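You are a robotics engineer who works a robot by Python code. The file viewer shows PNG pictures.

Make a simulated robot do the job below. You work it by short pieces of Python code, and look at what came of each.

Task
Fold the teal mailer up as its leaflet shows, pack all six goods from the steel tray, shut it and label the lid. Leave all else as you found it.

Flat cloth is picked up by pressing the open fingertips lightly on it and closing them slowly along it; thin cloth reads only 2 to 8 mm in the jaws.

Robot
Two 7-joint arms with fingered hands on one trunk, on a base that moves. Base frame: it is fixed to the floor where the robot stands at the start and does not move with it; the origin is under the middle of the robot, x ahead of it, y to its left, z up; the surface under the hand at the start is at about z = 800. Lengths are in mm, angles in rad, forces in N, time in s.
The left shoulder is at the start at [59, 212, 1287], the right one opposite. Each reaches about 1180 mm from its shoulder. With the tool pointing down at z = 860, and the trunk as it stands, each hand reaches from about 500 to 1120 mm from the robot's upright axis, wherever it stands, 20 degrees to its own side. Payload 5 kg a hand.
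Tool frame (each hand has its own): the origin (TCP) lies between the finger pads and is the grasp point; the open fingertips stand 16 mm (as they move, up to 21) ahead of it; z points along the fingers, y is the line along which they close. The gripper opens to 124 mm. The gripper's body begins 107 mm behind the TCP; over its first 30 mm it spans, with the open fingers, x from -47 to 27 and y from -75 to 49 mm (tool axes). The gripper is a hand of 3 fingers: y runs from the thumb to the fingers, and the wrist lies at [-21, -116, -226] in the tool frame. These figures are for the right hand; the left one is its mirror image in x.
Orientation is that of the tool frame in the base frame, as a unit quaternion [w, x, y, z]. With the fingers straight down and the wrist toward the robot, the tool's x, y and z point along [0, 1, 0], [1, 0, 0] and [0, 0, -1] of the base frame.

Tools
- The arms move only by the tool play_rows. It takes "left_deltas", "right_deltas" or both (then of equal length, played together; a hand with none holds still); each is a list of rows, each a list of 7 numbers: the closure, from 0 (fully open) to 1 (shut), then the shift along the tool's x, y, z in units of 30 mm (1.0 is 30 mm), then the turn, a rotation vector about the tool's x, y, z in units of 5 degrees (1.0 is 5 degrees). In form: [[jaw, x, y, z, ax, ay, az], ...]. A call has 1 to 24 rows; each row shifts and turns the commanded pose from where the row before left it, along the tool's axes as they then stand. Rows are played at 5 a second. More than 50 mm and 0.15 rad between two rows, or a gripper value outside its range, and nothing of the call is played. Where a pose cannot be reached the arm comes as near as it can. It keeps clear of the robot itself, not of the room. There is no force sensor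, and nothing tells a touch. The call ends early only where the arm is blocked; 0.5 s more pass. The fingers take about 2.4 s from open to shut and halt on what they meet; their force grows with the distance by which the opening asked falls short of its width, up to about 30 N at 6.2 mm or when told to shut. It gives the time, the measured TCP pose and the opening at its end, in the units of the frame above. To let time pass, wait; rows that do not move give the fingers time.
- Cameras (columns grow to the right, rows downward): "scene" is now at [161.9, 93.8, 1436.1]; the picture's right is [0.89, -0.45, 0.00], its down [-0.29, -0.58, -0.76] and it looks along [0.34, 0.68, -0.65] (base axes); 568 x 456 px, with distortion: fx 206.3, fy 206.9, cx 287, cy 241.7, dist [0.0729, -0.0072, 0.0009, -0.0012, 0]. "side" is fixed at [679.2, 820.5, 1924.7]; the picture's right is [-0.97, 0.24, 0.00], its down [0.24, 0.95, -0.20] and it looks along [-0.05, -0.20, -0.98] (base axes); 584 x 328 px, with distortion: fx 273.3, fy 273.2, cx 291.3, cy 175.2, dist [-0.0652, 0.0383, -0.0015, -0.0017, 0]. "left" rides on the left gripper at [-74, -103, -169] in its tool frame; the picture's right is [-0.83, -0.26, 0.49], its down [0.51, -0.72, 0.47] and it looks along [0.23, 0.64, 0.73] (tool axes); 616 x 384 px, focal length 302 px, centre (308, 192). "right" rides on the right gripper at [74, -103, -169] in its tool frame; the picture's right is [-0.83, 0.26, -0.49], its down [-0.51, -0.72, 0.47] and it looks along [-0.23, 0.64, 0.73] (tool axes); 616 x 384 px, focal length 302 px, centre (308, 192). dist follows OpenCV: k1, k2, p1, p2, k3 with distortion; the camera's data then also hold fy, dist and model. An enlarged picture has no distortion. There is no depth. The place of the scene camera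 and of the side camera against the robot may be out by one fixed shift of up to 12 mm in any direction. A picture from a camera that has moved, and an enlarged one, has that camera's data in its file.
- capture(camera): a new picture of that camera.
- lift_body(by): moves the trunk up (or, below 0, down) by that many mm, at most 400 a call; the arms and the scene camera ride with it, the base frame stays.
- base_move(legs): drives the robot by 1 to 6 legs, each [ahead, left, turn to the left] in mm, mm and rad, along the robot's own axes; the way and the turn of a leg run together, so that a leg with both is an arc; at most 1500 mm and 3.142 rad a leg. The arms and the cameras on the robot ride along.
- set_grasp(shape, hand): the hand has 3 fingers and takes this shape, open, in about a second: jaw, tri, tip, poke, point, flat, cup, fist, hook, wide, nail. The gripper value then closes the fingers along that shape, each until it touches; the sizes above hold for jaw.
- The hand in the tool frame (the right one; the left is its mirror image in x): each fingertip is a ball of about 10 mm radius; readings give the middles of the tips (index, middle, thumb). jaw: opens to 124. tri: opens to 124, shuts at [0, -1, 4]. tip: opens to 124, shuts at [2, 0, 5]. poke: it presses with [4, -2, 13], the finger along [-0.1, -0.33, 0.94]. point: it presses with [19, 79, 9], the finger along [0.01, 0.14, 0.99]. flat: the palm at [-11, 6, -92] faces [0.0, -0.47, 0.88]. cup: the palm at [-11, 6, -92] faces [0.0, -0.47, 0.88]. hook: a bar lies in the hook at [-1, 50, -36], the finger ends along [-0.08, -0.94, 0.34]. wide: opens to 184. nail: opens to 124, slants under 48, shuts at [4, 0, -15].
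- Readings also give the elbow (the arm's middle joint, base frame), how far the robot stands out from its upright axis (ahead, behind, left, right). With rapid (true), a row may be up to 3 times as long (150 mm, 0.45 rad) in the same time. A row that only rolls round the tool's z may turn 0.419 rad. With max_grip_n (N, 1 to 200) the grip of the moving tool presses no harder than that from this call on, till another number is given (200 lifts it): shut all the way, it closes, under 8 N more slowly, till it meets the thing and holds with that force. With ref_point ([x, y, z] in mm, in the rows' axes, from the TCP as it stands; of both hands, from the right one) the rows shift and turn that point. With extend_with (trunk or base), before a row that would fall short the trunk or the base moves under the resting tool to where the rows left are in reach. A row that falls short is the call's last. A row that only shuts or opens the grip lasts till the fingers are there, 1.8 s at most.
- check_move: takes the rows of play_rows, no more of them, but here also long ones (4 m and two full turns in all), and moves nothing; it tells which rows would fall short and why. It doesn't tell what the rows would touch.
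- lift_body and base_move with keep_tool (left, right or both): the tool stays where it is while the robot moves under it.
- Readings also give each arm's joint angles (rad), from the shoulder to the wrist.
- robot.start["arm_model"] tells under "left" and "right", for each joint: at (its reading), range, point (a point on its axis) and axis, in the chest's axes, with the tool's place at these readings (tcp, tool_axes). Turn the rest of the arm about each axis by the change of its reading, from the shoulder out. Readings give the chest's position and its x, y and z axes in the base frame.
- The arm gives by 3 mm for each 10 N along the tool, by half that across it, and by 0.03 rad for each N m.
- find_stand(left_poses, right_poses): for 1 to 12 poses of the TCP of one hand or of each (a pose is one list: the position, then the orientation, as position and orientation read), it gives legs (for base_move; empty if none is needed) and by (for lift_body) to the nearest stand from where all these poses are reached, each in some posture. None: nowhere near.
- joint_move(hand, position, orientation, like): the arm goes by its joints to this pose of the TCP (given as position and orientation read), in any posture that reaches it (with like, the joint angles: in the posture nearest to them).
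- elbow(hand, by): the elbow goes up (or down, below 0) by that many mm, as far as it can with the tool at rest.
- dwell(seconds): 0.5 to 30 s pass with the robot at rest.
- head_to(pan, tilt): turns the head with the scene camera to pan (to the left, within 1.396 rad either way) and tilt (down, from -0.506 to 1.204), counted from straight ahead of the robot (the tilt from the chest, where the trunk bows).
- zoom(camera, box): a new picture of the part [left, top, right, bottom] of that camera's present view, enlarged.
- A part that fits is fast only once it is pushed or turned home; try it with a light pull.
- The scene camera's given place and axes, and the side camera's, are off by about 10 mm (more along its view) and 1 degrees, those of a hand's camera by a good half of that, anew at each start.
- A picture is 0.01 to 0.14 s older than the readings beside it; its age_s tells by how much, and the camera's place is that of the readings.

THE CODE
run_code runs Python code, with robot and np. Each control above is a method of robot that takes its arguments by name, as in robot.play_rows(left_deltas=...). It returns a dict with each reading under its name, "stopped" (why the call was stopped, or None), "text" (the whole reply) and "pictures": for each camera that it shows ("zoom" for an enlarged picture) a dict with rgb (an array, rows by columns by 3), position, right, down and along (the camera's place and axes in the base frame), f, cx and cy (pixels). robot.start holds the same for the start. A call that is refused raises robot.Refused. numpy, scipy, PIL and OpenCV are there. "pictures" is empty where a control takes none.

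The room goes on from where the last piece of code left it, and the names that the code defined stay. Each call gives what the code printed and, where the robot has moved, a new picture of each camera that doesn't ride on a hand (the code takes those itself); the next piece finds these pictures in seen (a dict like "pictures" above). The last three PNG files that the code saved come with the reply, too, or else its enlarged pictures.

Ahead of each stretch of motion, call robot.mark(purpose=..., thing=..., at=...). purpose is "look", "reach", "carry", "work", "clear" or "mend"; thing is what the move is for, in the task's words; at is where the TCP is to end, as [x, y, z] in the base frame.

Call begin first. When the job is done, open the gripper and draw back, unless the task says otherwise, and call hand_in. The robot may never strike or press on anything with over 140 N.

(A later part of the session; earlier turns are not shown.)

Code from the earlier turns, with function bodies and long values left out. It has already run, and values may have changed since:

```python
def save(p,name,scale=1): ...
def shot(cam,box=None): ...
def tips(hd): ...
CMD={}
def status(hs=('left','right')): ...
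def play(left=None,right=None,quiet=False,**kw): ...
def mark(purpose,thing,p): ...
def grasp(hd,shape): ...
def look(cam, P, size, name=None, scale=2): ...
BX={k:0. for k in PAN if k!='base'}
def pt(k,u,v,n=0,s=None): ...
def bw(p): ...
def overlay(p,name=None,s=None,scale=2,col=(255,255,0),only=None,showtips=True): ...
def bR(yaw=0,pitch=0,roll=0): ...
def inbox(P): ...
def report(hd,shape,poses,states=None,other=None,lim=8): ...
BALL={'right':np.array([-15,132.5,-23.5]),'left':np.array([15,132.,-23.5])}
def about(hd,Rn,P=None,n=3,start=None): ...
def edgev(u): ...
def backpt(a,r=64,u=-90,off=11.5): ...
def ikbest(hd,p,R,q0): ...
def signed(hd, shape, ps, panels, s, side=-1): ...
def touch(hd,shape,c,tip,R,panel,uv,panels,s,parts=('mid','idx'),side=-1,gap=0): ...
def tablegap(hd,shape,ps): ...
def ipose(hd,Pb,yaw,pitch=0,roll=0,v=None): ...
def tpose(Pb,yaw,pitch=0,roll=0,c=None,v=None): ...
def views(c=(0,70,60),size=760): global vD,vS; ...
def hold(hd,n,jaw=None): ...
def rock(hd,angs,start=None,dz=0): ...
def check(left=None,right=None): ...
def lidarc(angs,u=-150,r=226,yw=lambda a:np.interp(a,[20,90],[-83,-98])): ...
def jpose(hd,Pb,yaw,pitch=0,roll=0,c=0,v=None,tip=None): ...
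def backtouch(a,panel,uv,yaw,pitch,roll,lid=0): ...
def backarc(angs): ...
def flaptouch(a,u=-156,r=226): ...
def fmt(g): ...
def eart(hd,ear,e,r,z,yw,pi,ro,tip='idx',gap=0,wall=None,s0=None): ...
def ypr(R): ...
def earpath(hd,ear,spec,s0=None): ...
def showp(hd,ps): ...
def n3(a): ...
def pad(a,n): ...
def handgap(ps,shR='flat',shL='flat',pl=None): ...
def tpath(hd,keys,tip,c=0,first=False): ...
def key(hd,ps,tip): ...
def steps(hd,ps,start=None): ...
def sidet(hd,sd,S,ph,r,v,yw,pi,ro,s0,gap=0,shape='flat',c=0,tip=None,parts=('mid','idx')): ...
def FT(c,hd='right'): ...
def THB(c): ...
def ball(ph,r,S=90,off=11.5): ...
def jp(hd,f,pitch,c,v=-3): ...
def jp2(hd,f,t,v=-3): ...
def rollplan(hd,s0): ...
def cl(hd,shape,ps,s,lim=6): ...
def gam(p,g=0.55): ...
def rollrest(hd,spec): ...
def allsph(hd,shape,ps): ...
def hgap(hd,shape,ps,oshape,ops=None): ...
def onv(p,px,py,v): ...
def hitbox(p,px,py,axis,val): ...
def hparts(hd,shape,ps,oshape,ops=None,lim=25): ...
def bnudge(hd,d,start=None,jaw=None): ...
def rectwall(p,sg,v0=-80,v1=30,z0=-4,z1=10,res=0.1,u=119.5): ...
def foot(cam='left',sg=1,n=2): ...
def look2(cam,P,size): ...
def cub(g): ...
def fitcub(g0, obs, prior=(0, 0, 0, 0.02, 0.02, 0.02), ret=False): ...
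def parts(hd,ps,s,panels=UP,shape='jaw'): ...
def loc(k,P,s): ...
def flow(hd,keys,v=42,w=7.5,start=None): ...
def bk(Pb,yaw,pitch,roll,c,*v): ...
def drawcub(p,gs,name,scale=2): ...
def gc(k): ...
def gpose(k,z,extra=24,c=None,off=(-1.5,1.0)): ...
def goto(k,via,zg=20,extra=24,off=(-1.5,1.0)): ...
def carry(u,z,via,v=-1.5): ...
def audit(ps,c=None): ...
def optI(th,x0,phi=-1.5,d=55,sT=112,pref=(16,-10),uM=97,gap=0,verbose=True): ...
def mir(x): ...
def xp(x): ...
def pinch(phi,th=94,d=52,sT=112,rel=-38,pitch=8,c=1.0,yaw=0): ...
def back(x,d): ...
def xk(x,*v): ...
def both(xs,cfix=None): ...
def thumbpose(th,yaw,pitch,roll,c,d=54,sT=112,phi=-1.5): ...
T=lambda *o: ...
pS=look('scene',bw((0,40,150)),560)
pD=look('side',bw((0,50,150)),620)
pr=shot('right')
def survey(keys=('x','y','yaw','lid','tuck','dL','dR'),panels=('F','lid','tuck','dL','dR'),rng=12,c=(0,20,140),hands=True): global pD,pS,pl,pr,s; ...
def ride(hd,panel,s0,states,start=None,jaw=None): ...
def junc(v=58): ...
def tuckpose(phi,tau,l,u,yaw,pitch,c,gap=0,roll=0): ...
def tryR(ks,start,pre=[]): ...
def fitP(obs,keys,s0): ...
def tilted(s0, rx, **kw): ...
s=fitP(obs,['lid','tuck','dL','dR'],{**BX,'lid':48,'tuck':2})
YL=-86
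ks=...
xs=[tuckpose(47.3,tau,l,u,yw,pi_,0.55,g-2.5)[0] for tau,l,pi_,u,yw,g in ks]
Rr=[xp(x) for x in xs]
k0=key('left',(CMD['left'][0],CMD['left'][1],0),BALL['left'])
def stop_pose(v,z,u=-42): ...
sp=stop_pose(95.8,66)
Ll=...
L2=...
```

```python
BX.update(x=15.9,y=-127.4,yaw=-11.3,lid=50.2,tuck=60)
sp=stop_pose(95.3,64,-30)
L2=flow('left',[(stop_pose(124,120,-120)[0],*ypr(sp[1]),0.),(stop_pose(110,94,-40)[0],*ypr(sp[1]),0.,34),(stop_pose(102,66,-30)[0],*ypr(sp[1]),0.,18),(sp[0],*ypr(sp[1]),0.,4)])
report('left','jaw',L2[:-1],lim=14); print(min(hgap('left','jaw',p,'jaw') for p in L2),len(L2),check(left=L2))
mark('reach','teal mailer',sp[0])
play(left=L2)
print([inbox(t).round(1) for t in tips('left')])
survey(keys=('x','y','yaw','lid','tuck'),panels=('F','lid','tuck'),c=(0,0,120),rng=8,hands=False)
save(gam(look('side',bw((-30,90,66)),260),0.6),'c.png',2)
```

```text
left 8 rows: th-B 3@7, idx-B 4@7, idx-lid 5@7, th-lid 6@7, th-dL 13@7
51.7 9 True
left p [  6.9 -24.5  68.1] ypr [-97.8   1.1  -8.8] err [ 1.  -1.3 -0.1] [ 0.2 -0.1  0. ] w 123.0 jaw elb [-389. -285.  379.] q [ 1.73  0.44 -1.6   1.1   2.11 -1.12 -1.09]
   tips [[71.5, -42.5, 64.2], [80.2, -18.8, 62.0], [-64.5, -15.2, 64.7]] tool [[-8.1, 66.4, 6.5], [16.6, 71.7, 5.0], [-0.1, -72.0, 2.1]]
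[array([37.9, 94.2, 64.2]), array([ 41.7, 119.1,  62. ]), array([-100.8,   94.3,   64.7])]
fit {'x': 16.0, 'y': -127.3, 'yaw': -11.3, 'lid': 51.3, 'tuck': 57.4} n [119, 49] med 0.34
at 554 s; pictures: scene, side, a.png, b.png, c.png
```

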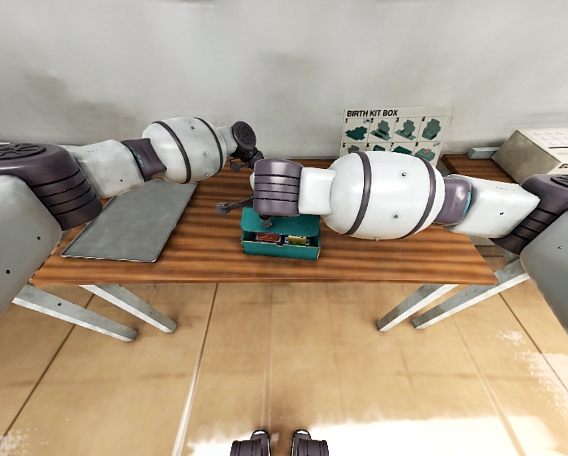

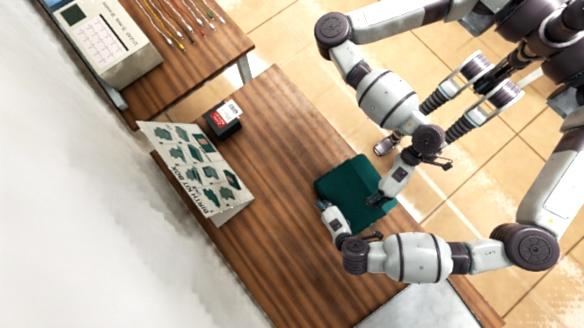

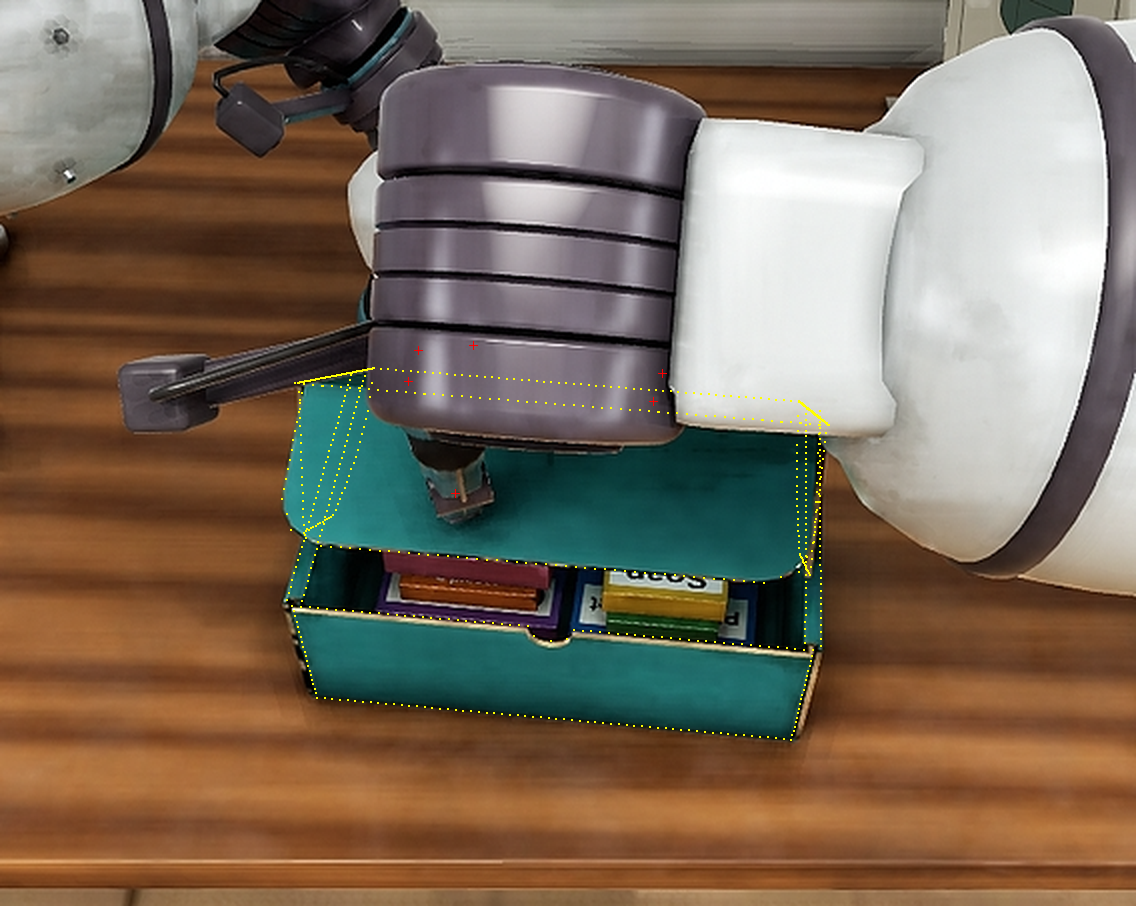

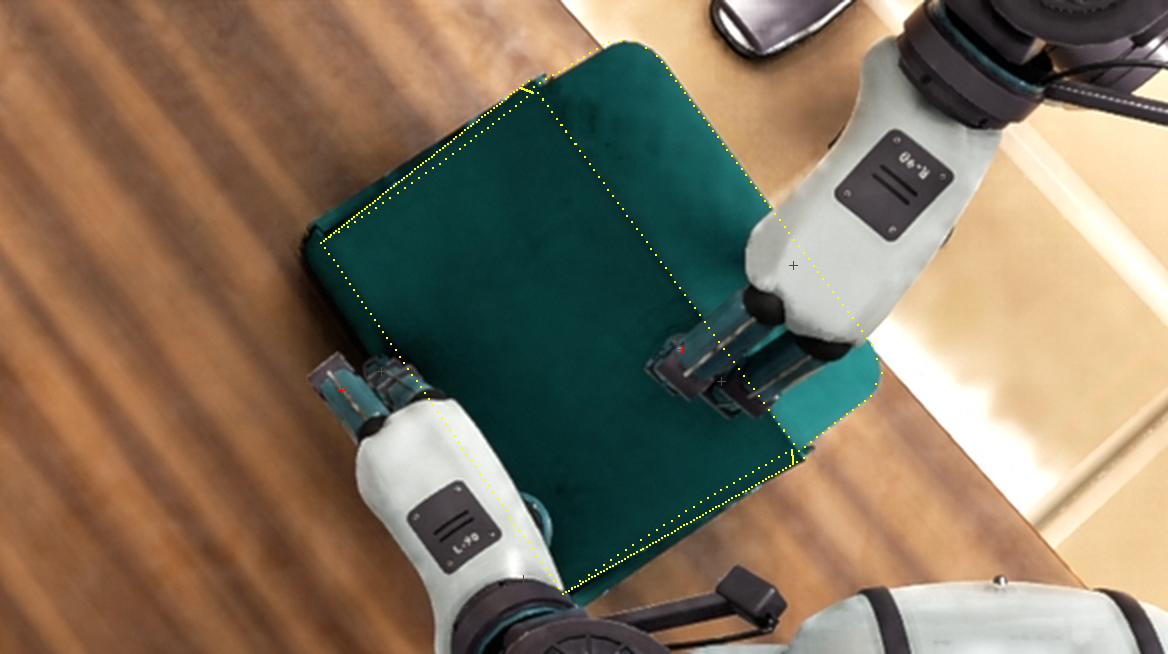

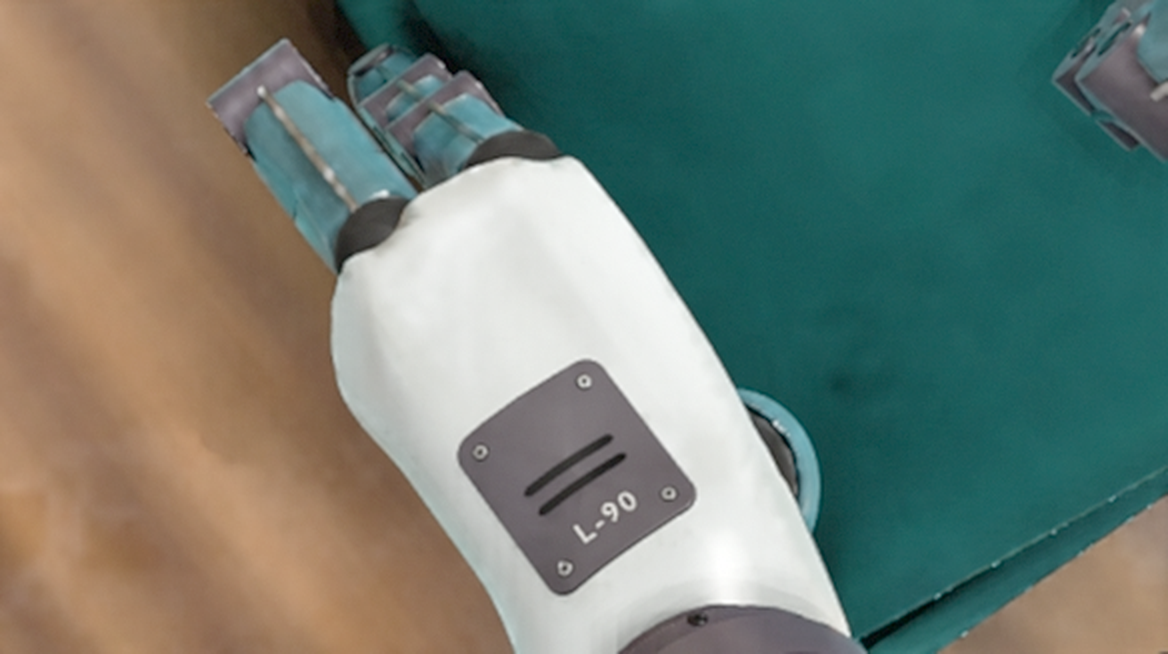

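```python
from scipy.optimize import brentq
BX.update(x=16,y=-127.2,yaw=-11.3,lid=51,tuck=58)
def two(phi,tau,l,gf,u=-36,yaw=12,gap=0,c=0.55):
    def f(pi_):
        x,s_=tuckpose(phi,tau,l,u,yaw,pi_,c,gap); p,R,_=xp(x)
        return -loc('lid',p+R@(FT(c)+[11.5,0,0]),s_)[2]-13.5-gf
    pi_=brentq(f,-15,50); x,s_=tuckpose(phi,tau,l,u,yaw,pi_,c,gap); p,R,_=xp(x)
    return x,s_,loc('lid',p+R@(FT(c)+[11.5,0,0]),s_)
KS=[(51,65,53,12),(51,72,51,10),(51,79,49,8),(51,86,48,6),(51.5,93,47.5,4),(52.5,100,47,2),(54,106,47,1),(55,110,47,0),(58,110,47,0),(61,110,47,0),(64,110,47,0),(67,109,47,0),(69,108,46,0)]
PP=[]
for k in KS:
    x,s_,F_=two(*k); PP.append(xp(x))
    tip=inbox(pt('tuck',0,398,-2.5,s_))
    print(k,x[:6].round(0),'s',round(F_[1]-163),'tip',tip[1:].round(0),cl('right','jaw',xp(x),s_,8),hgap('right','jaw',xp(x),'jaw'))
print(steps('right',PP),check(right=PP))
```

```text
(51, 65, 53, 12) [-43. -58. 197.  12.  29.   0.] s 166 tip [-107.  159.] {'th-tuck': -3.4} 71.1
(51, 72, 51, 10) [-43. -55. 192.  12.  28.   0.] s 160 tip [-103.  151.] {'th-tuck': -3.5} 68.9
(51, 79, 49, 8) [-43. -50. 186.  12.  26.   0.] s 151 tip [-98. 143.] {'th-tuck': -3.5} 64.7
(51, 86, 48, 6) [-43. -46. 181.  12.  25.   0.] s 144 tip [-92. 136.] {'idx-lid': 6.8, 'th-tuck': -3.5} 61.0
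(51.5, 93, 47.5, 4) [-43. -42. 174.  12.  24.   0.] s 136 tip [-86. 128.] {'idx-lid': 4.8, 'th-tuck': -3.4} 58.4
(52.5, 100, 47, 2) [-43. -39. 166.  12.  22.   0.] s 127 tip [-79. 120.] {'idx-lid': 2.7, 'th-tuck': -3.2, 'mid-lid': 6.0} 56.5
(54, 106, 47, 1) [-43. -36. 159.  12.  22.   0.] s 120 tip [-73. 112.] {'idx-lid': 1.7, 'th-tuck': -2.9, 'mid-lid': 4.9} 57.3
(55, 110, 47, 0) [-43. -34. 154.  12.  21.   0.] s 115 tip [-68. 107.] {'idx-lid': 0.7, 'th-tuck': -2.7, 'mid-lid': 3.8} 57.6
(58, 110, 47, 0) [-43. -38. 147.  12.  24.   0.] s 115 tip [-69.  99.] {'idx-lid': 0.7, 'th-tuck': -2.7, 'mid-lid': 3.6} 62.9
(61, 110, 47, 0) [-43. -41. 141.  12.  27.   0.] s 115 tip [-70.  91.] {'idx-lid': 0.7, 'th-tuck': -2.7, 'mid-lid': 3.3} 68.7
(64, 110, 47, 0) [-43. -44. 134.  12.  29.   0.] s 114 tip [-70.  83.] {'idx-lid': 0.7, 'th-tuck': -2.7, 'mid-lid': 3.1} 74.7
(67, 109, 47, 0) [-42. -47. 128.  12.  32.   0.] s 115 tip [-71.  75.] {'idx-lid': 0.7, 'th-tuck': -2.7, 'mid-lid': 2.9} 81.4
(69, 108, 46, 0) [-42. -49. 124.  12.  33.   0.] s 115 tip [-72.  70.] {'idx-lid': 0.7, 'th-F': 4.9, 'th-tuck': -2.7, 'mid-lid': 2.7} 84.7
[(4, 18.0), (7, 0.4), (7, 2.0), (7, 1.5), (8, 1.3), (9, 1.8), (8, 0.0), (5, 0.8), (7, 2.8), (7, 2.8), (7, 2.8), (7, 2.9), (4, 0.7)] True
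at 554 s; pictures: scene, side
```

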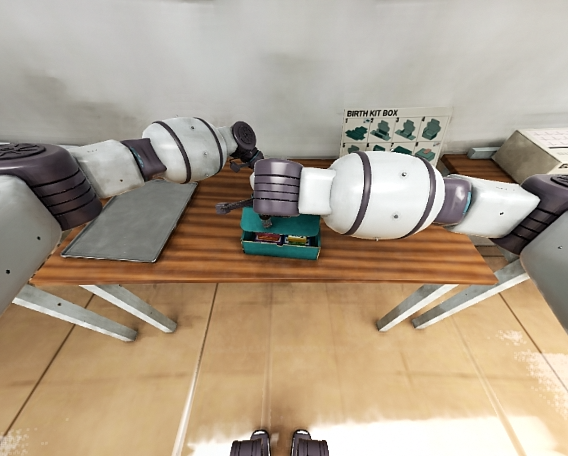

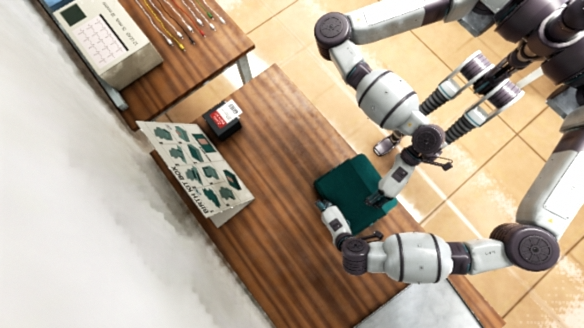

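```python
KS=[(51,64,53,3),(51,71,51,3),(51,78,49,3),(51,85,48,2.5),(51.5,92,47.5,2),(52.5,98,47,1.5),(54,103,47,1),(56,107,47,0.5),(58,108,47,0)]
PP=[xp(two(*k)[0]) for k in KS]; print(steps('right',PP),check(right=PP))
mark('work','tuck flap of the teal mailer',PP[-1][0])
play(right=PP)
BX.update(lid=58,tuck=104)
survey(keys=('x','y','yaw','lid','tuck'),panels=('F','lid','tuck'),c=(0,-10,110),rng=12)
print([loc('tuck',t,{**BX,**s}).round(1) for t in tips('right')],[loc('lid',t,{**BX,**s}).round(1) for t in tips('right')]); status(('left',))
```

```text
[(6, 4.0), (5, 2.4), (5, 1.4), (5, 1.1), (6, 1.3), (6, 0.6), (6, 1.0), (7, 1.1), (5, 1.1)] True
right p [ -32.9 -159.   149.6] ypr [ 0.7 23.6  0. ] err [ 1.  -1.6  1.2] [-0.5  0.  -0. ] w 55.1 jaw elb [ 428. -420.  315.] q [ 1.55  0.57 -1.57  2.18  0.1  -1.51  1.52]
   tips [[-41.2, -123.5, 159.8], [-16.7, -122.8, 159.7], [-33.1, -192.9, 130.4]] tool [[7.9, 36.7, 4.9], [-16.6, 37.0, 5.2], [0.6, -38.7, 4.0]]
fit {'x': 14.7, 'y': -124.4, 'yaw': -11.5, 'lid': 61.6, 'tuck': 101.8} n [68, 117] med 0.33
[array([-54.9, 312.1,  42.6]), array([-31. , 310.5,  47.9]), array([-33.2, 361. , -11. ])] [array([-54.9, 282.9, -18.9]), array([-31. , 278.1, -21.6]), array([-33.2, 325.4,  39.9])]
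left p [  6.5 -24.8  68.1] ypr [-98.    1.2  -8.9] err [ 0.6 -1.5 -0.1] [ 0.1 -0.2 -0.2] w 115.8 jaw elb [-384. -282.  383.] q [ 1.73  0.44 -1.6   1.1   2.11 -1.13 -1.1 ]
   tips [[76.2, -43.0, 67.4], [79.8, -19.3, 62.1], [-65.0, -14.3, 64.6]] tool [[-7.9, 71.5, 3.4], [16.6, 71.7, 5.0], [0.7, -72.3, 1.9]]
at 557 s; pictures: scene, side, a.png, b.png, c.png
```

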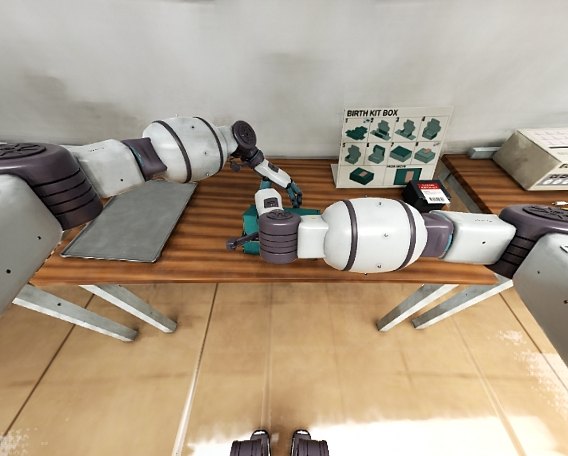

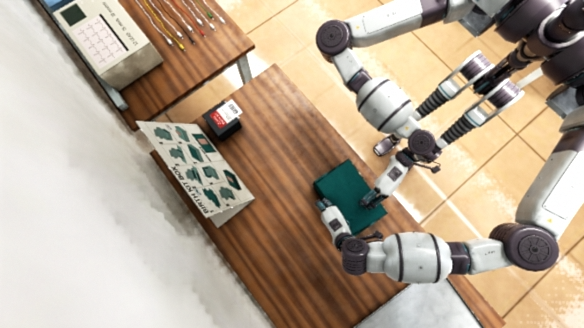

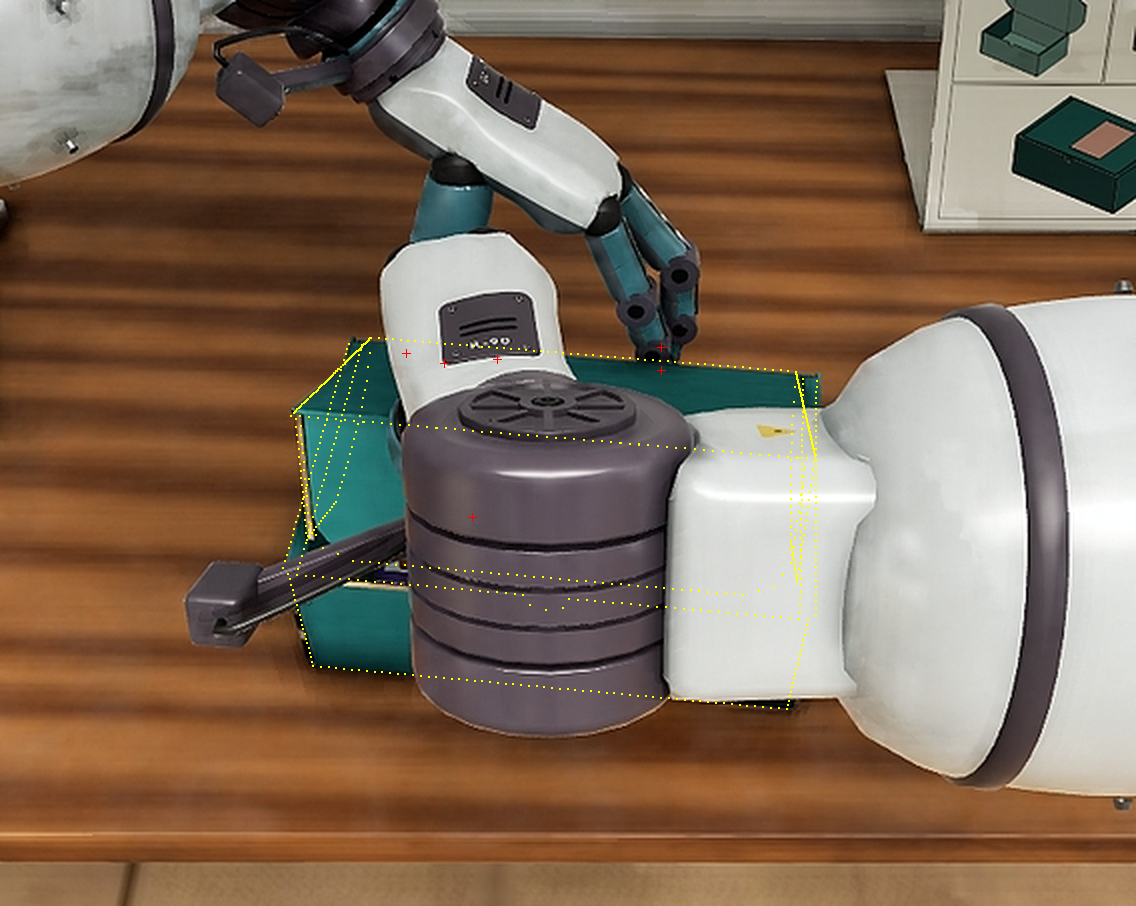

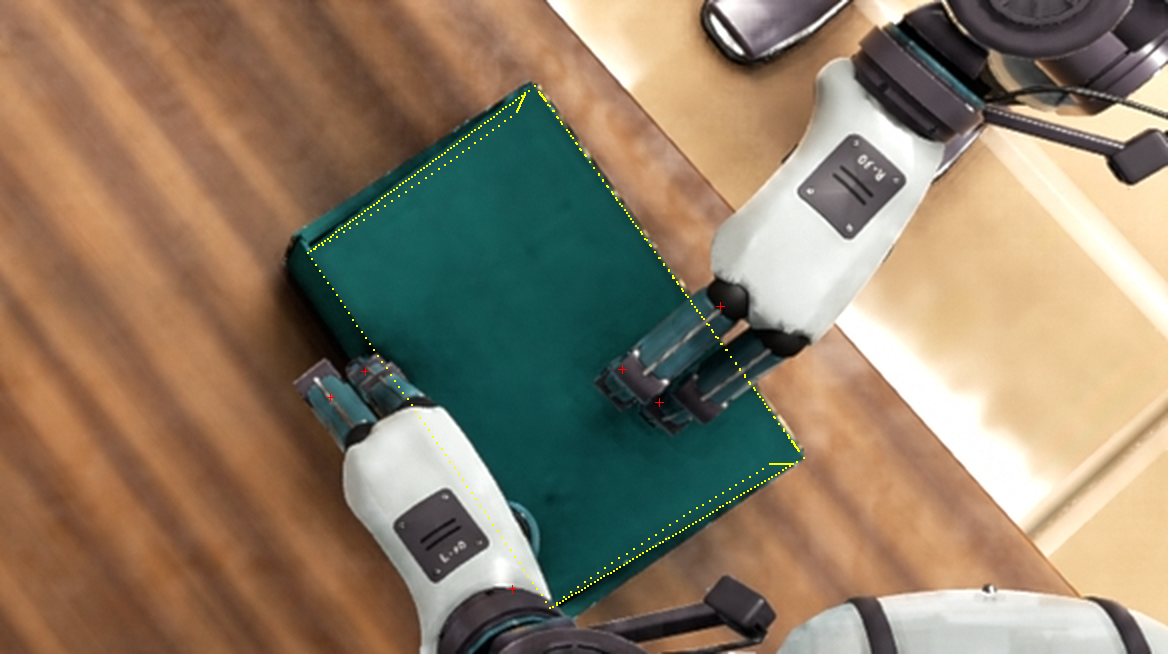

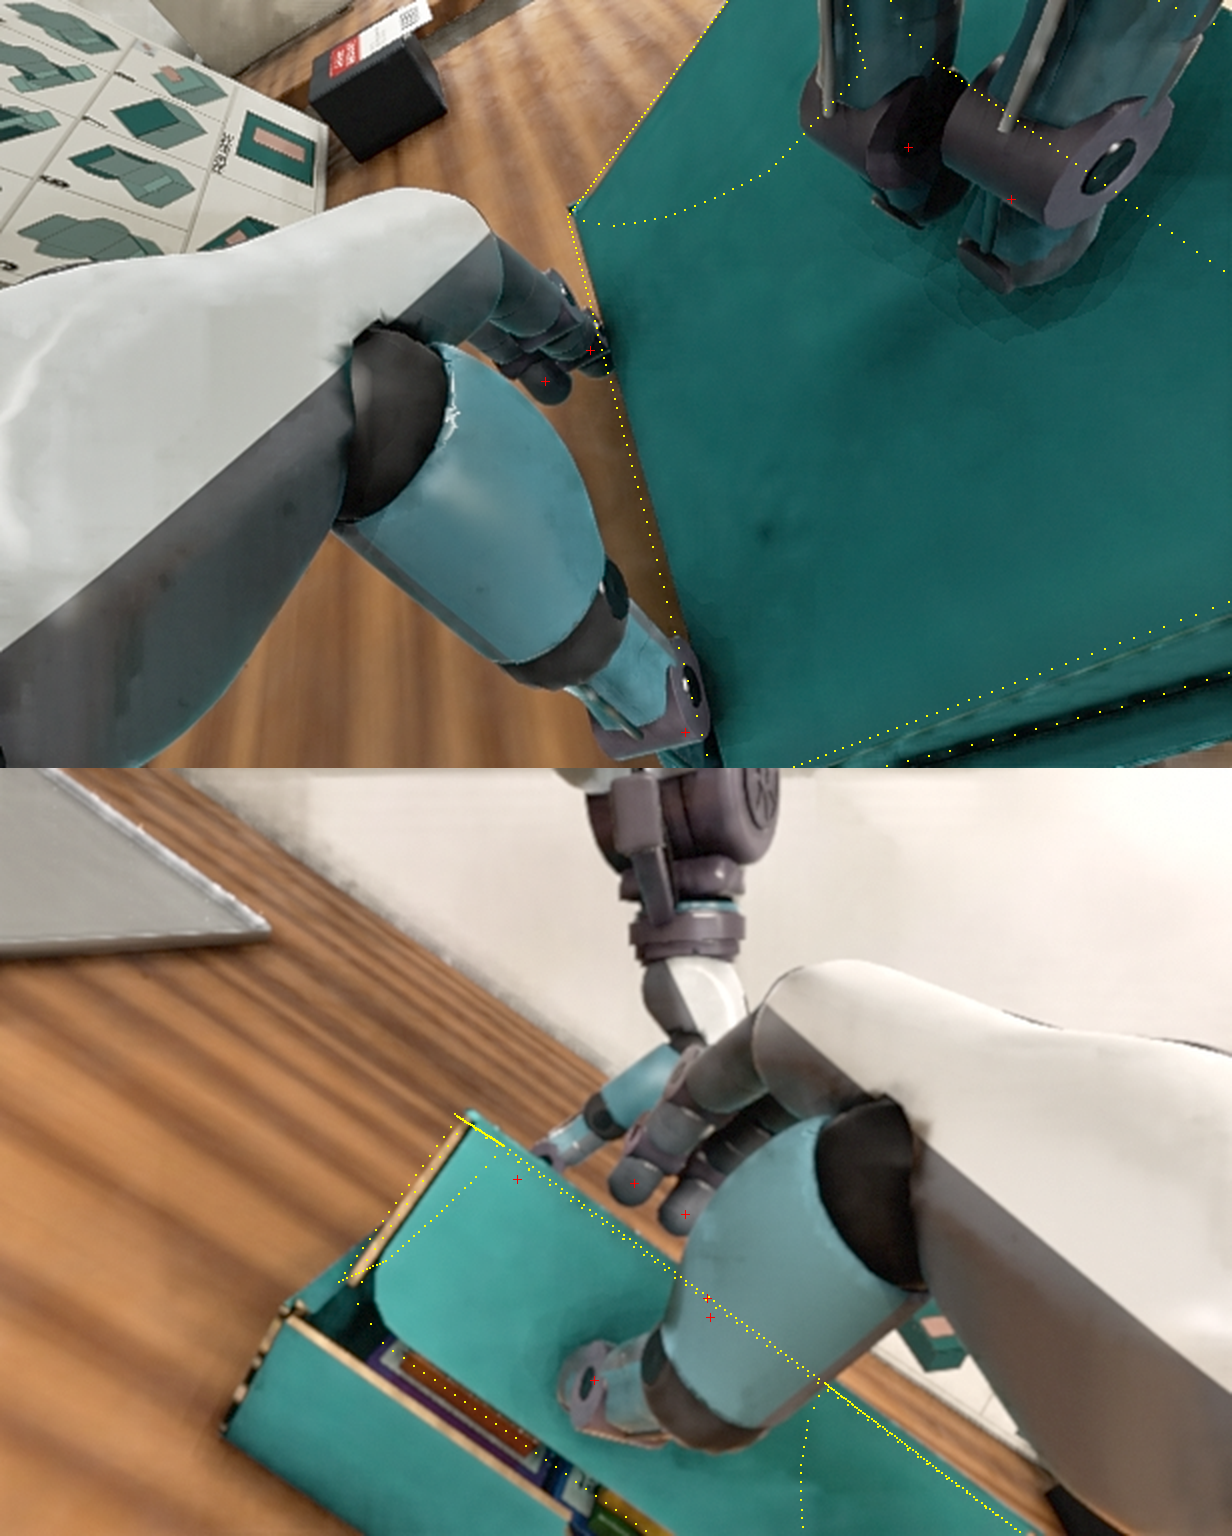

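```python
a=look('right',bw((-80,-75,95)),150); b=look('scene',bw((-100,-75,95)),130)
save(gam(a,0.8),'a.png',2); save(gam(b,0.8),'b.png',2)
obs=[(pr,470,342,'lid',-118,321,-2),(pr,353,515,'dL',-189,290,0),(pr,405,567,'tuck',-93,398,-1),(pr,288,548,'base',-124,-82,81),(pr,226,665,'base',-128,-83,0),
(pS,293,412,'lid',-118,321,-2),(pS,310,540,'dL',-189,290,0),(pS,313,667,'base',-128,-83,0),(pD,538,86,'lid',118,322,-2),(pD,803,457,'lid',-118,322,-2),(pS,795,711,'base',128,-83,0),(pS,350,341,'base',-128,82,82),(pS,821,375,'base',128,82,82)]
s=fitP(obs,['x','y','yaw','lid','tuck','dL'],{**BX})
print(inbox(pt('tuck',0,398,-1.3,s)),[loc('tuck',t,s).round(1) for t in tips('right')],[loc('lid',t,s).round(1) for t in tips('right')])
```

```text
{'x': 16.7, 'y': -124.3, 'yaw': -11.5, 'lid': 61.6, 'tuck': 110.0, 'dL': 88.4} [2.4 2.7 1.8 1.2 6.2 1.4 1.3 1.4 5.2 1.6 0.7 3.1 1. ]
[ -0.16 -65.78  89.43] [array([-56.9, 318.4,  43.1]), array([-33. , 317.5,  48.6]), array([-35.1, 359.2, -16.9])] [array([-56.9, 283.4, -18.6]), array([-33. , 278.5, -21.3]), array([-35.1, 325.8,  40.2])]
at 557 s; pictures: a.png, b.png
```

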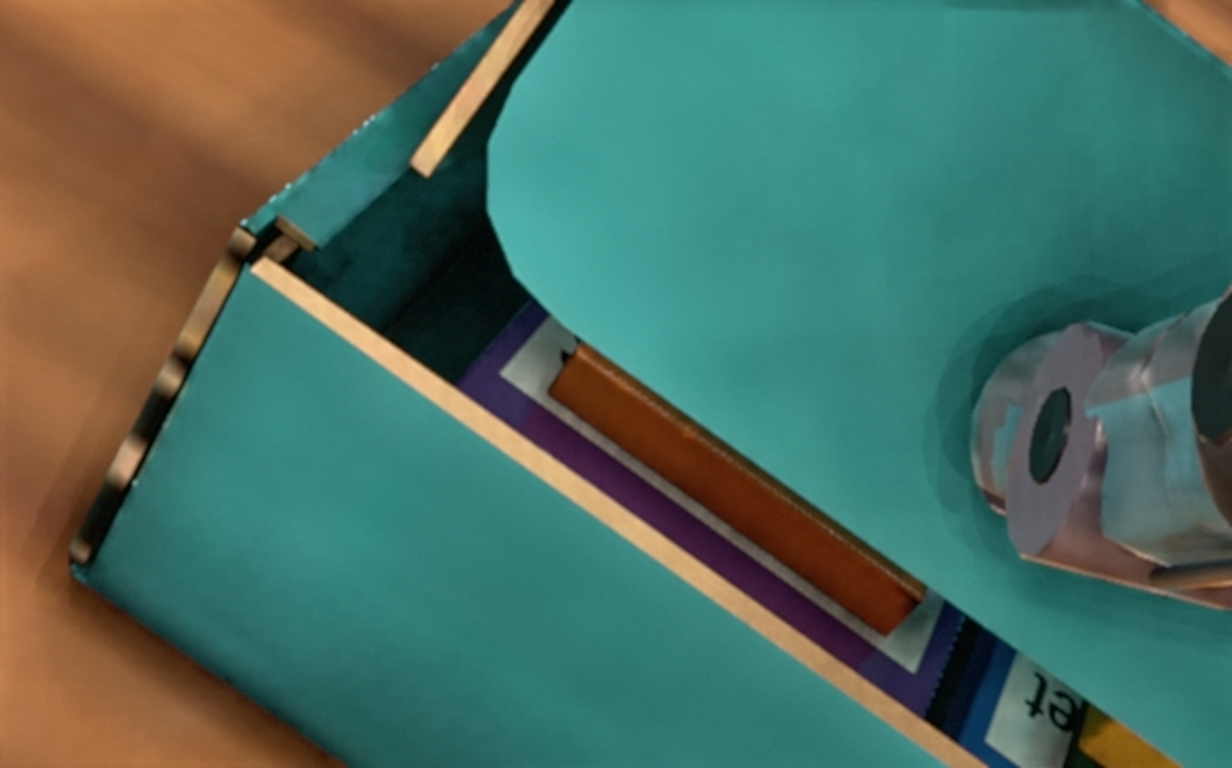

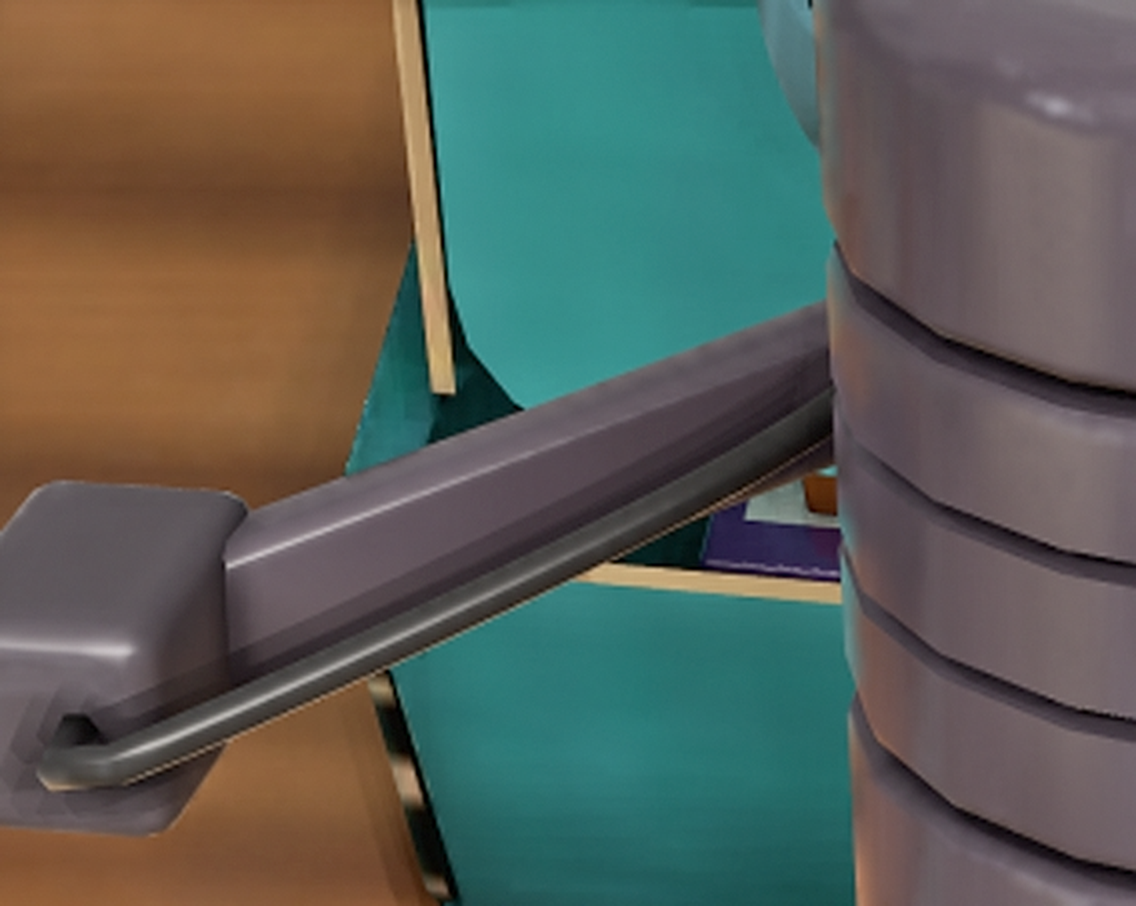

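```python
BX.update({k:s[k] for k in('x','y','yaw','lid','tuck')}); BX['x']=15.8
S2=dict(BX)
sts=[dict(lid=f) for f in (64.5,68,71.5,75)]
PP=ride('right','lid',S2,sts)
report('right','jaw',PP,sts,lim=14); print(steps('right',PP),check(right=PP),[inbox(p+R@THB(c)).round() for p,R,c in PP])
mark('work','lid of the teal mailer',PP[-1][0])
play(right=PP)
BX.update(lid=73,tuck=108)
pr=shot('right'); overlay(gam(pr,0.8),'a.png',only=['lid','tuck','F','dL'])
pD=look('side',bw((0,0,100)),500); overlay(pD,'b.png',only=['lid','F'])
print([loc('lid',t,BX).round(1) for t in tips('right')])
```

```text
right 4 rows: th-F -4@3, th-tuck 1@3, idx-lid 6@1, mid-lid 9@3
[(7, 2.9), (9, 3.5), (9, 3.5), (9, 3.5)] True [array([-35., -78., 122.]), array([-35., -80., 112.]), array([-35., -81., 102.]), array([-35., -82.,  92.])]
right p [ -36.9 -171.3  118.8] ypr [ 2.8 36.8 -3.9] err [-0.6 -2.4  1.4] [-0.4 -0.3  0.1] w 54.2 jaw elb [ 420. -428.  283.] q [ 1.49  0.56 -1.71  2.18 -0.28 -1.56  1.59]
   tips [[-46.1, -137.8, 136.6], [-21.5, -138.4, 137.7], [-35.2, -199.0, 93.0]] tool [[8.0, 37.8, 5.5], [-16.6, 37.0, 5.2], [-0.1, -37.7, 4.0]]
[array([-58. , 283.8, -15.3]), array([-33.8, 280.1, -17.7]), array([-35. , 324.4,  44.7])]
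at 562 s; pictures: scene, side, a.png, b.png
```

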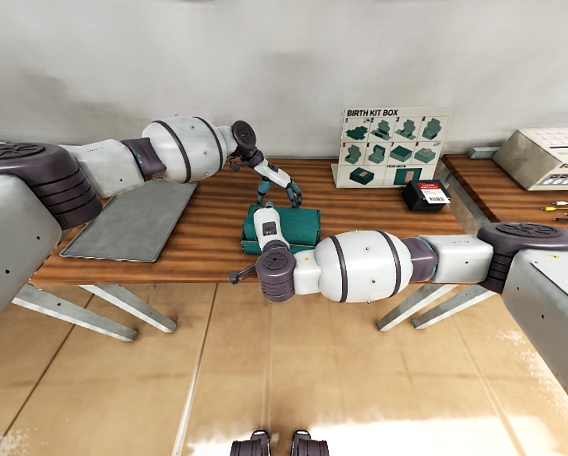

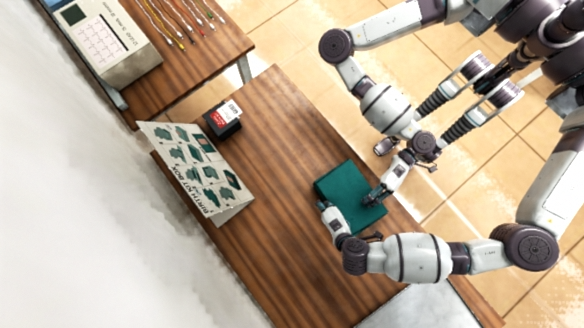

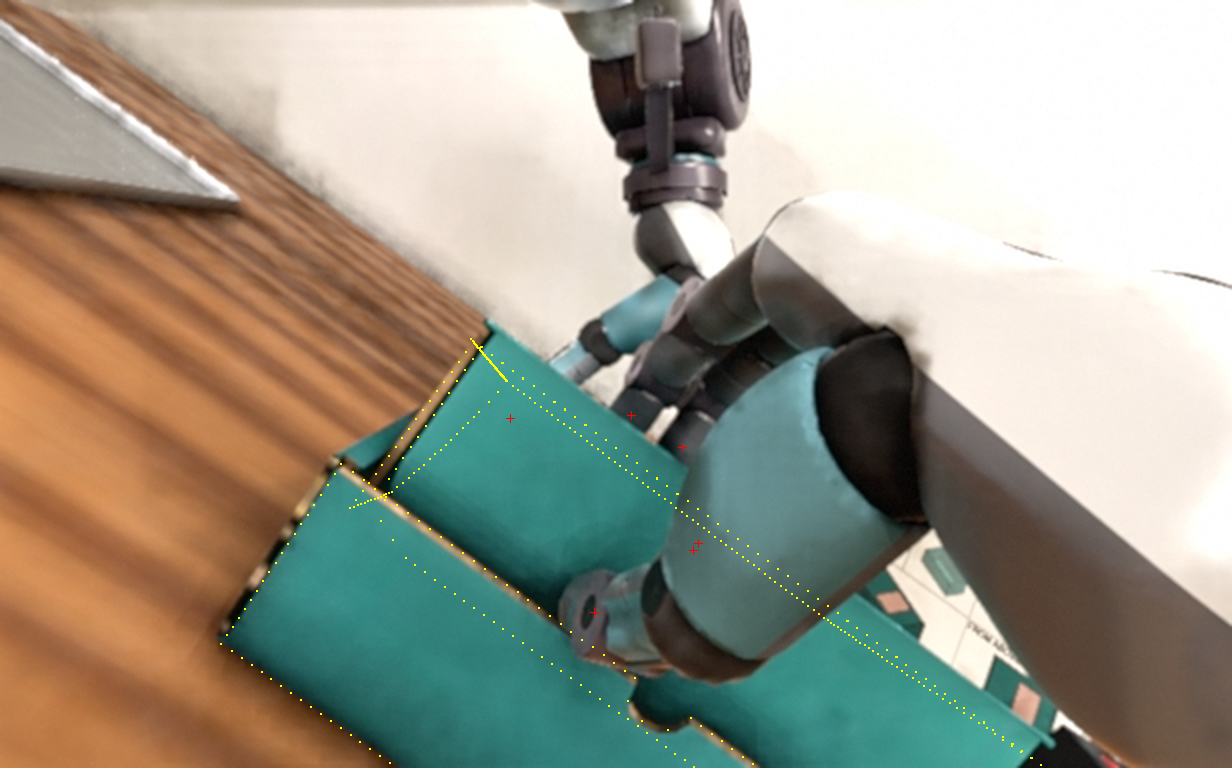

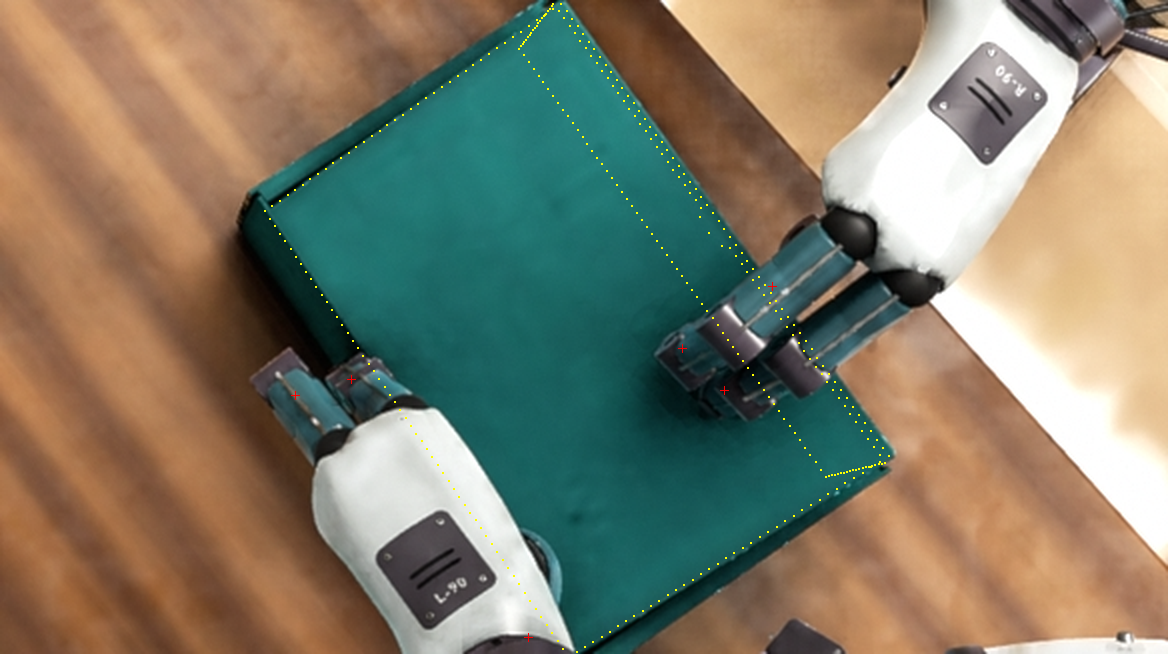

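```python
IDX=FT(0.55)+[11.5,0,0]
k0=key('right',(CMD['right'][0],CMD['right'][1],0.55),IDX); print(np.round(k0[1]),np.round(k0[2:],1))
def onlid(phi,s_,u=-57,n=-13.5): return tuple(inbox(pt('lid',u,163+s_,n,{**BX,'lid':phi})))
print(np.round(onlid(71,121)),np.round(onlid(92,124)))
PP=tpath('right',[k0,(2,onlid(73,122),13,25,-2,0.55),(2,onlid(79,123),12,17,0,0.55),(2,onlid(87,124),12,14,0,0.55),(2,onlid(92.5,124),12,13,0,0.55)],IDX)
PP=[(p,R,0.55) for p,R,c in PP]
for p in PP: print(inbox(p[0]+p[1]@THB(0.55)).round(),cl('right','jaw',p,{**BX,'lid':92,'tuck':90},10))
print(steps('right',PP),check(right=PP))
mark('work','lid of the teal mailer',PP[-1][0])
play(right=PP)
BX.update(lid=91,tuck=90)
pr=shot('right'); overlay(gam(pr,0.8),'a.png',only=['lid','F'])
pD=look('side',bw((0,0,80)),500); overlay(pD,'b.png',only=['lid','F'])
print([inbox(t).round(1) for t in tips('right')])
```

```text
[-58. -24. 136.] [14.  37.2 -3.5  0.6]
[-57. -24. 139.] [-57. -40.  96.]
[-34. -88.  99.] {'th-F': 3.5, 'th-lid': 5.6, 'th-tuck': 5.6}
[-34. -94. 105.] {}
[-34. -99. 107.] {}
[ -34. -103.  103.] {}
[ -34. -107.   97.] {}
[ -34. -110.   91.] {}
[ -34. -111.   85.] {'idx-lid': 4.7, 'mid-lid': 4.7}
[ -34. -112.   80.] {'idx-lid': -0.7, 'mid-lid': -0.7}
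[(5, 6.7), (4, 5.6), (4, 4.8), (6, 3.4), (8, 1.9), (8, 1.1), (6, 0.7), (5, 0.3)] True
right p [ -40.6 -189.7   92.2] ypr [ 0.3 13.1 -0.4] err [-0.8  0.6  0.6] [ 0.1 -0.4 -0.2] w 55.7 jaw elb [ 423. -422.  296.] q [ 1.51  0.55 -1.57  2.15  0.24 -1.52  1.5 ]
   tips [[-48.8, -151.7, 95.3], [-25.9, -151.1, 96.0], [-40.1, -226.8, 79.5]] tool [[8.0, 37.8, 5.5], [-14.9, 38.4, 5.1], [-0.2, -39.0, 4.0]]
[array([-57.8, -39.7,  95.3]), array([-35.5, -34.5,  96. ]), array([ -34.3, -111.6,   79.5])]
at 569 s; pictures: scene, side, a.png, b.png
```

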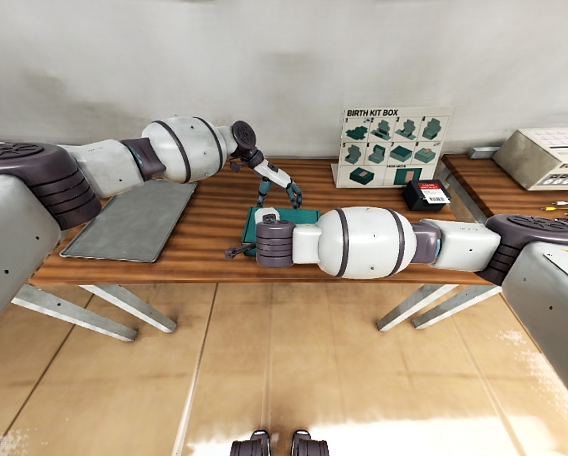

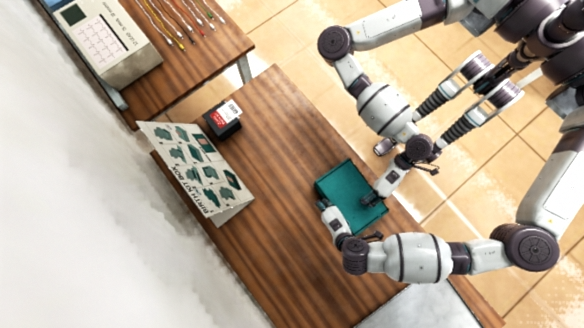

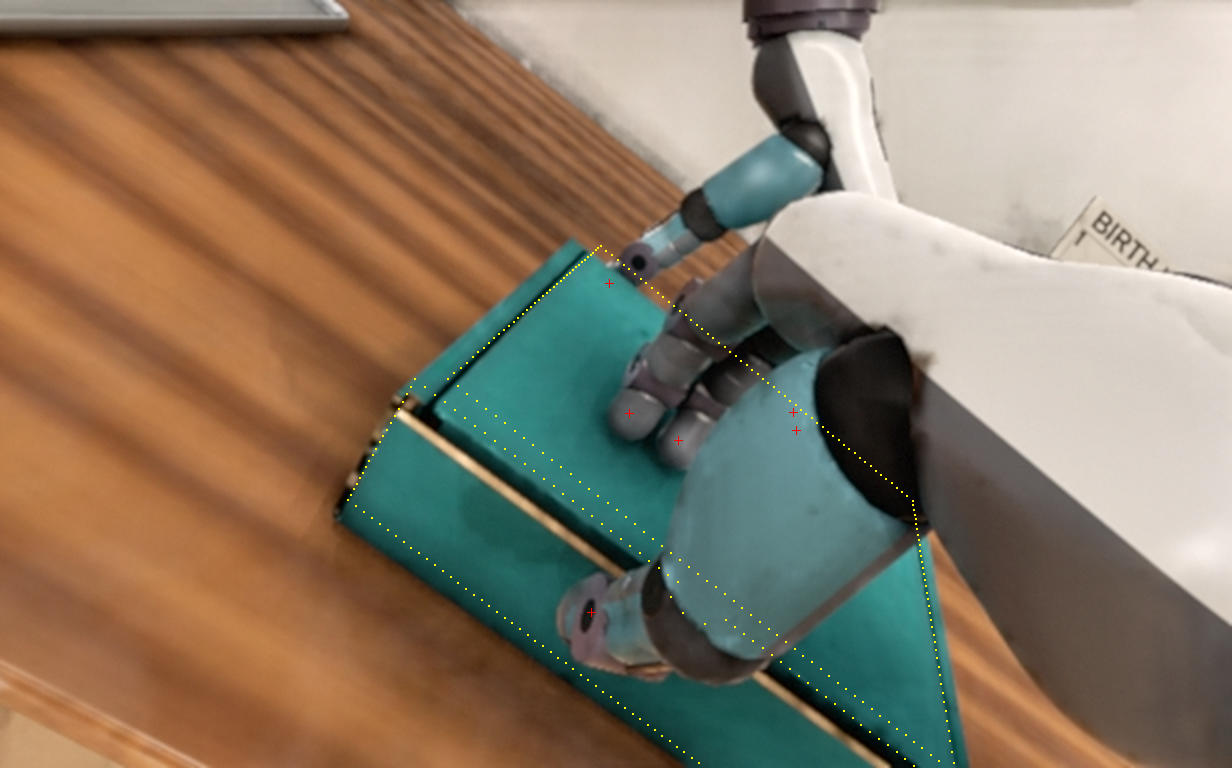

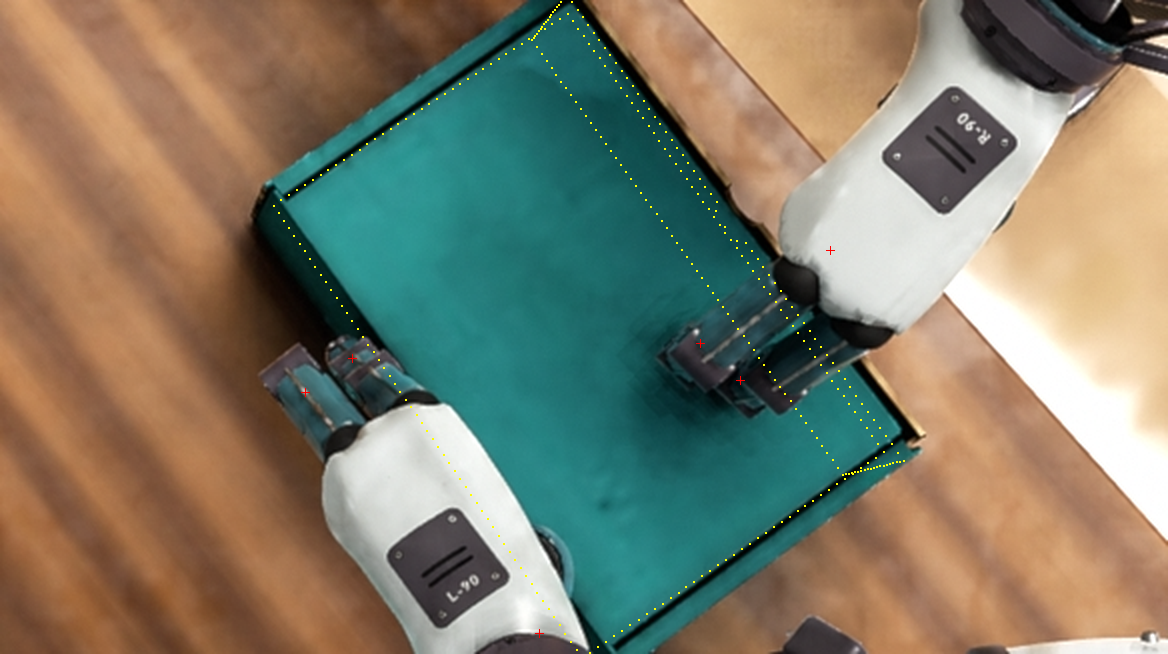

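```python
print(BX)
status()
```

```text
{'F': 89.5, 'B': 88.07331088408768, 'lid': 91, 'tuck': 90, 'eFR': 90, 'eBR': 90, 'dR': 88.24756313507352, 'SR': 90, 'spR': 82, 'IR': 98, 'eFL': 90, 'eBL': 90, 'dL': 87.72464561996635, 'SL': 90, 'spL': 90, 'IL': 90, 'x': 15.8, 'y': -124.3251185462721, 'yaw': -11.530202103874029, 'z': 0, 'rx': 0, 'ry': 0}
left p [  5.9 -24.9  68.3] ypr [-97.8   1.3  -8.8] err [-0.  -1.6  0.1] [ 0.2 -0.3  0. ] w 117.3 jaw elb [-387. -283.  381.] q [ 1.74  0.44 -1.6   1.11  2.11 -1.12 -1.09]
   tips [[75.1, -44.0, 67.1], [79.2, -19.1, 62.5], [-64.8, -16.0, 64.5]] tool [[-9.0, 71.1, 4.3], [16.6, 71.7, 5.0], [-0.4, -71.3, 2.3]]
right p [ -40.6 -189.7   92.2] ypr [ 0.3 13.1 -0.4] err [-0.8  0.6  0.6] [ 0.1 -0.4 -0.2] w 55.7 jaw elb [ 423. -422.  296.] q [ 1.51  0.55 -1.57  2.15  0.24 -1.52  1.5 ]
   tips [[-48.8, -151.7, 95.3], [-25.9, -151.1, 96.0], [-40.1, -226.8, 79.5]] tool [[8.0, 37.8, 5.5], [-14.9, 38.4, 5.1], [-0.2, -39.0, 4.0]]
at 569 s; pictures: none, as the robot has not moved
```

```python
pS=look('scene',(15,-125,60),420,'a.png')
pD=look('side',(15,-125,60),420,'b.png')
pr=shot('right'); save(pr,'c.png',2)
print(pS.keys())
```

```text
dict_keys(['position', 'right', 'down', 'along', 'f', 'cx', 'cy', 'age_s', 'rgb', 'cam'])
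at 574 s; pictures: a.png, b.png, c.png
```

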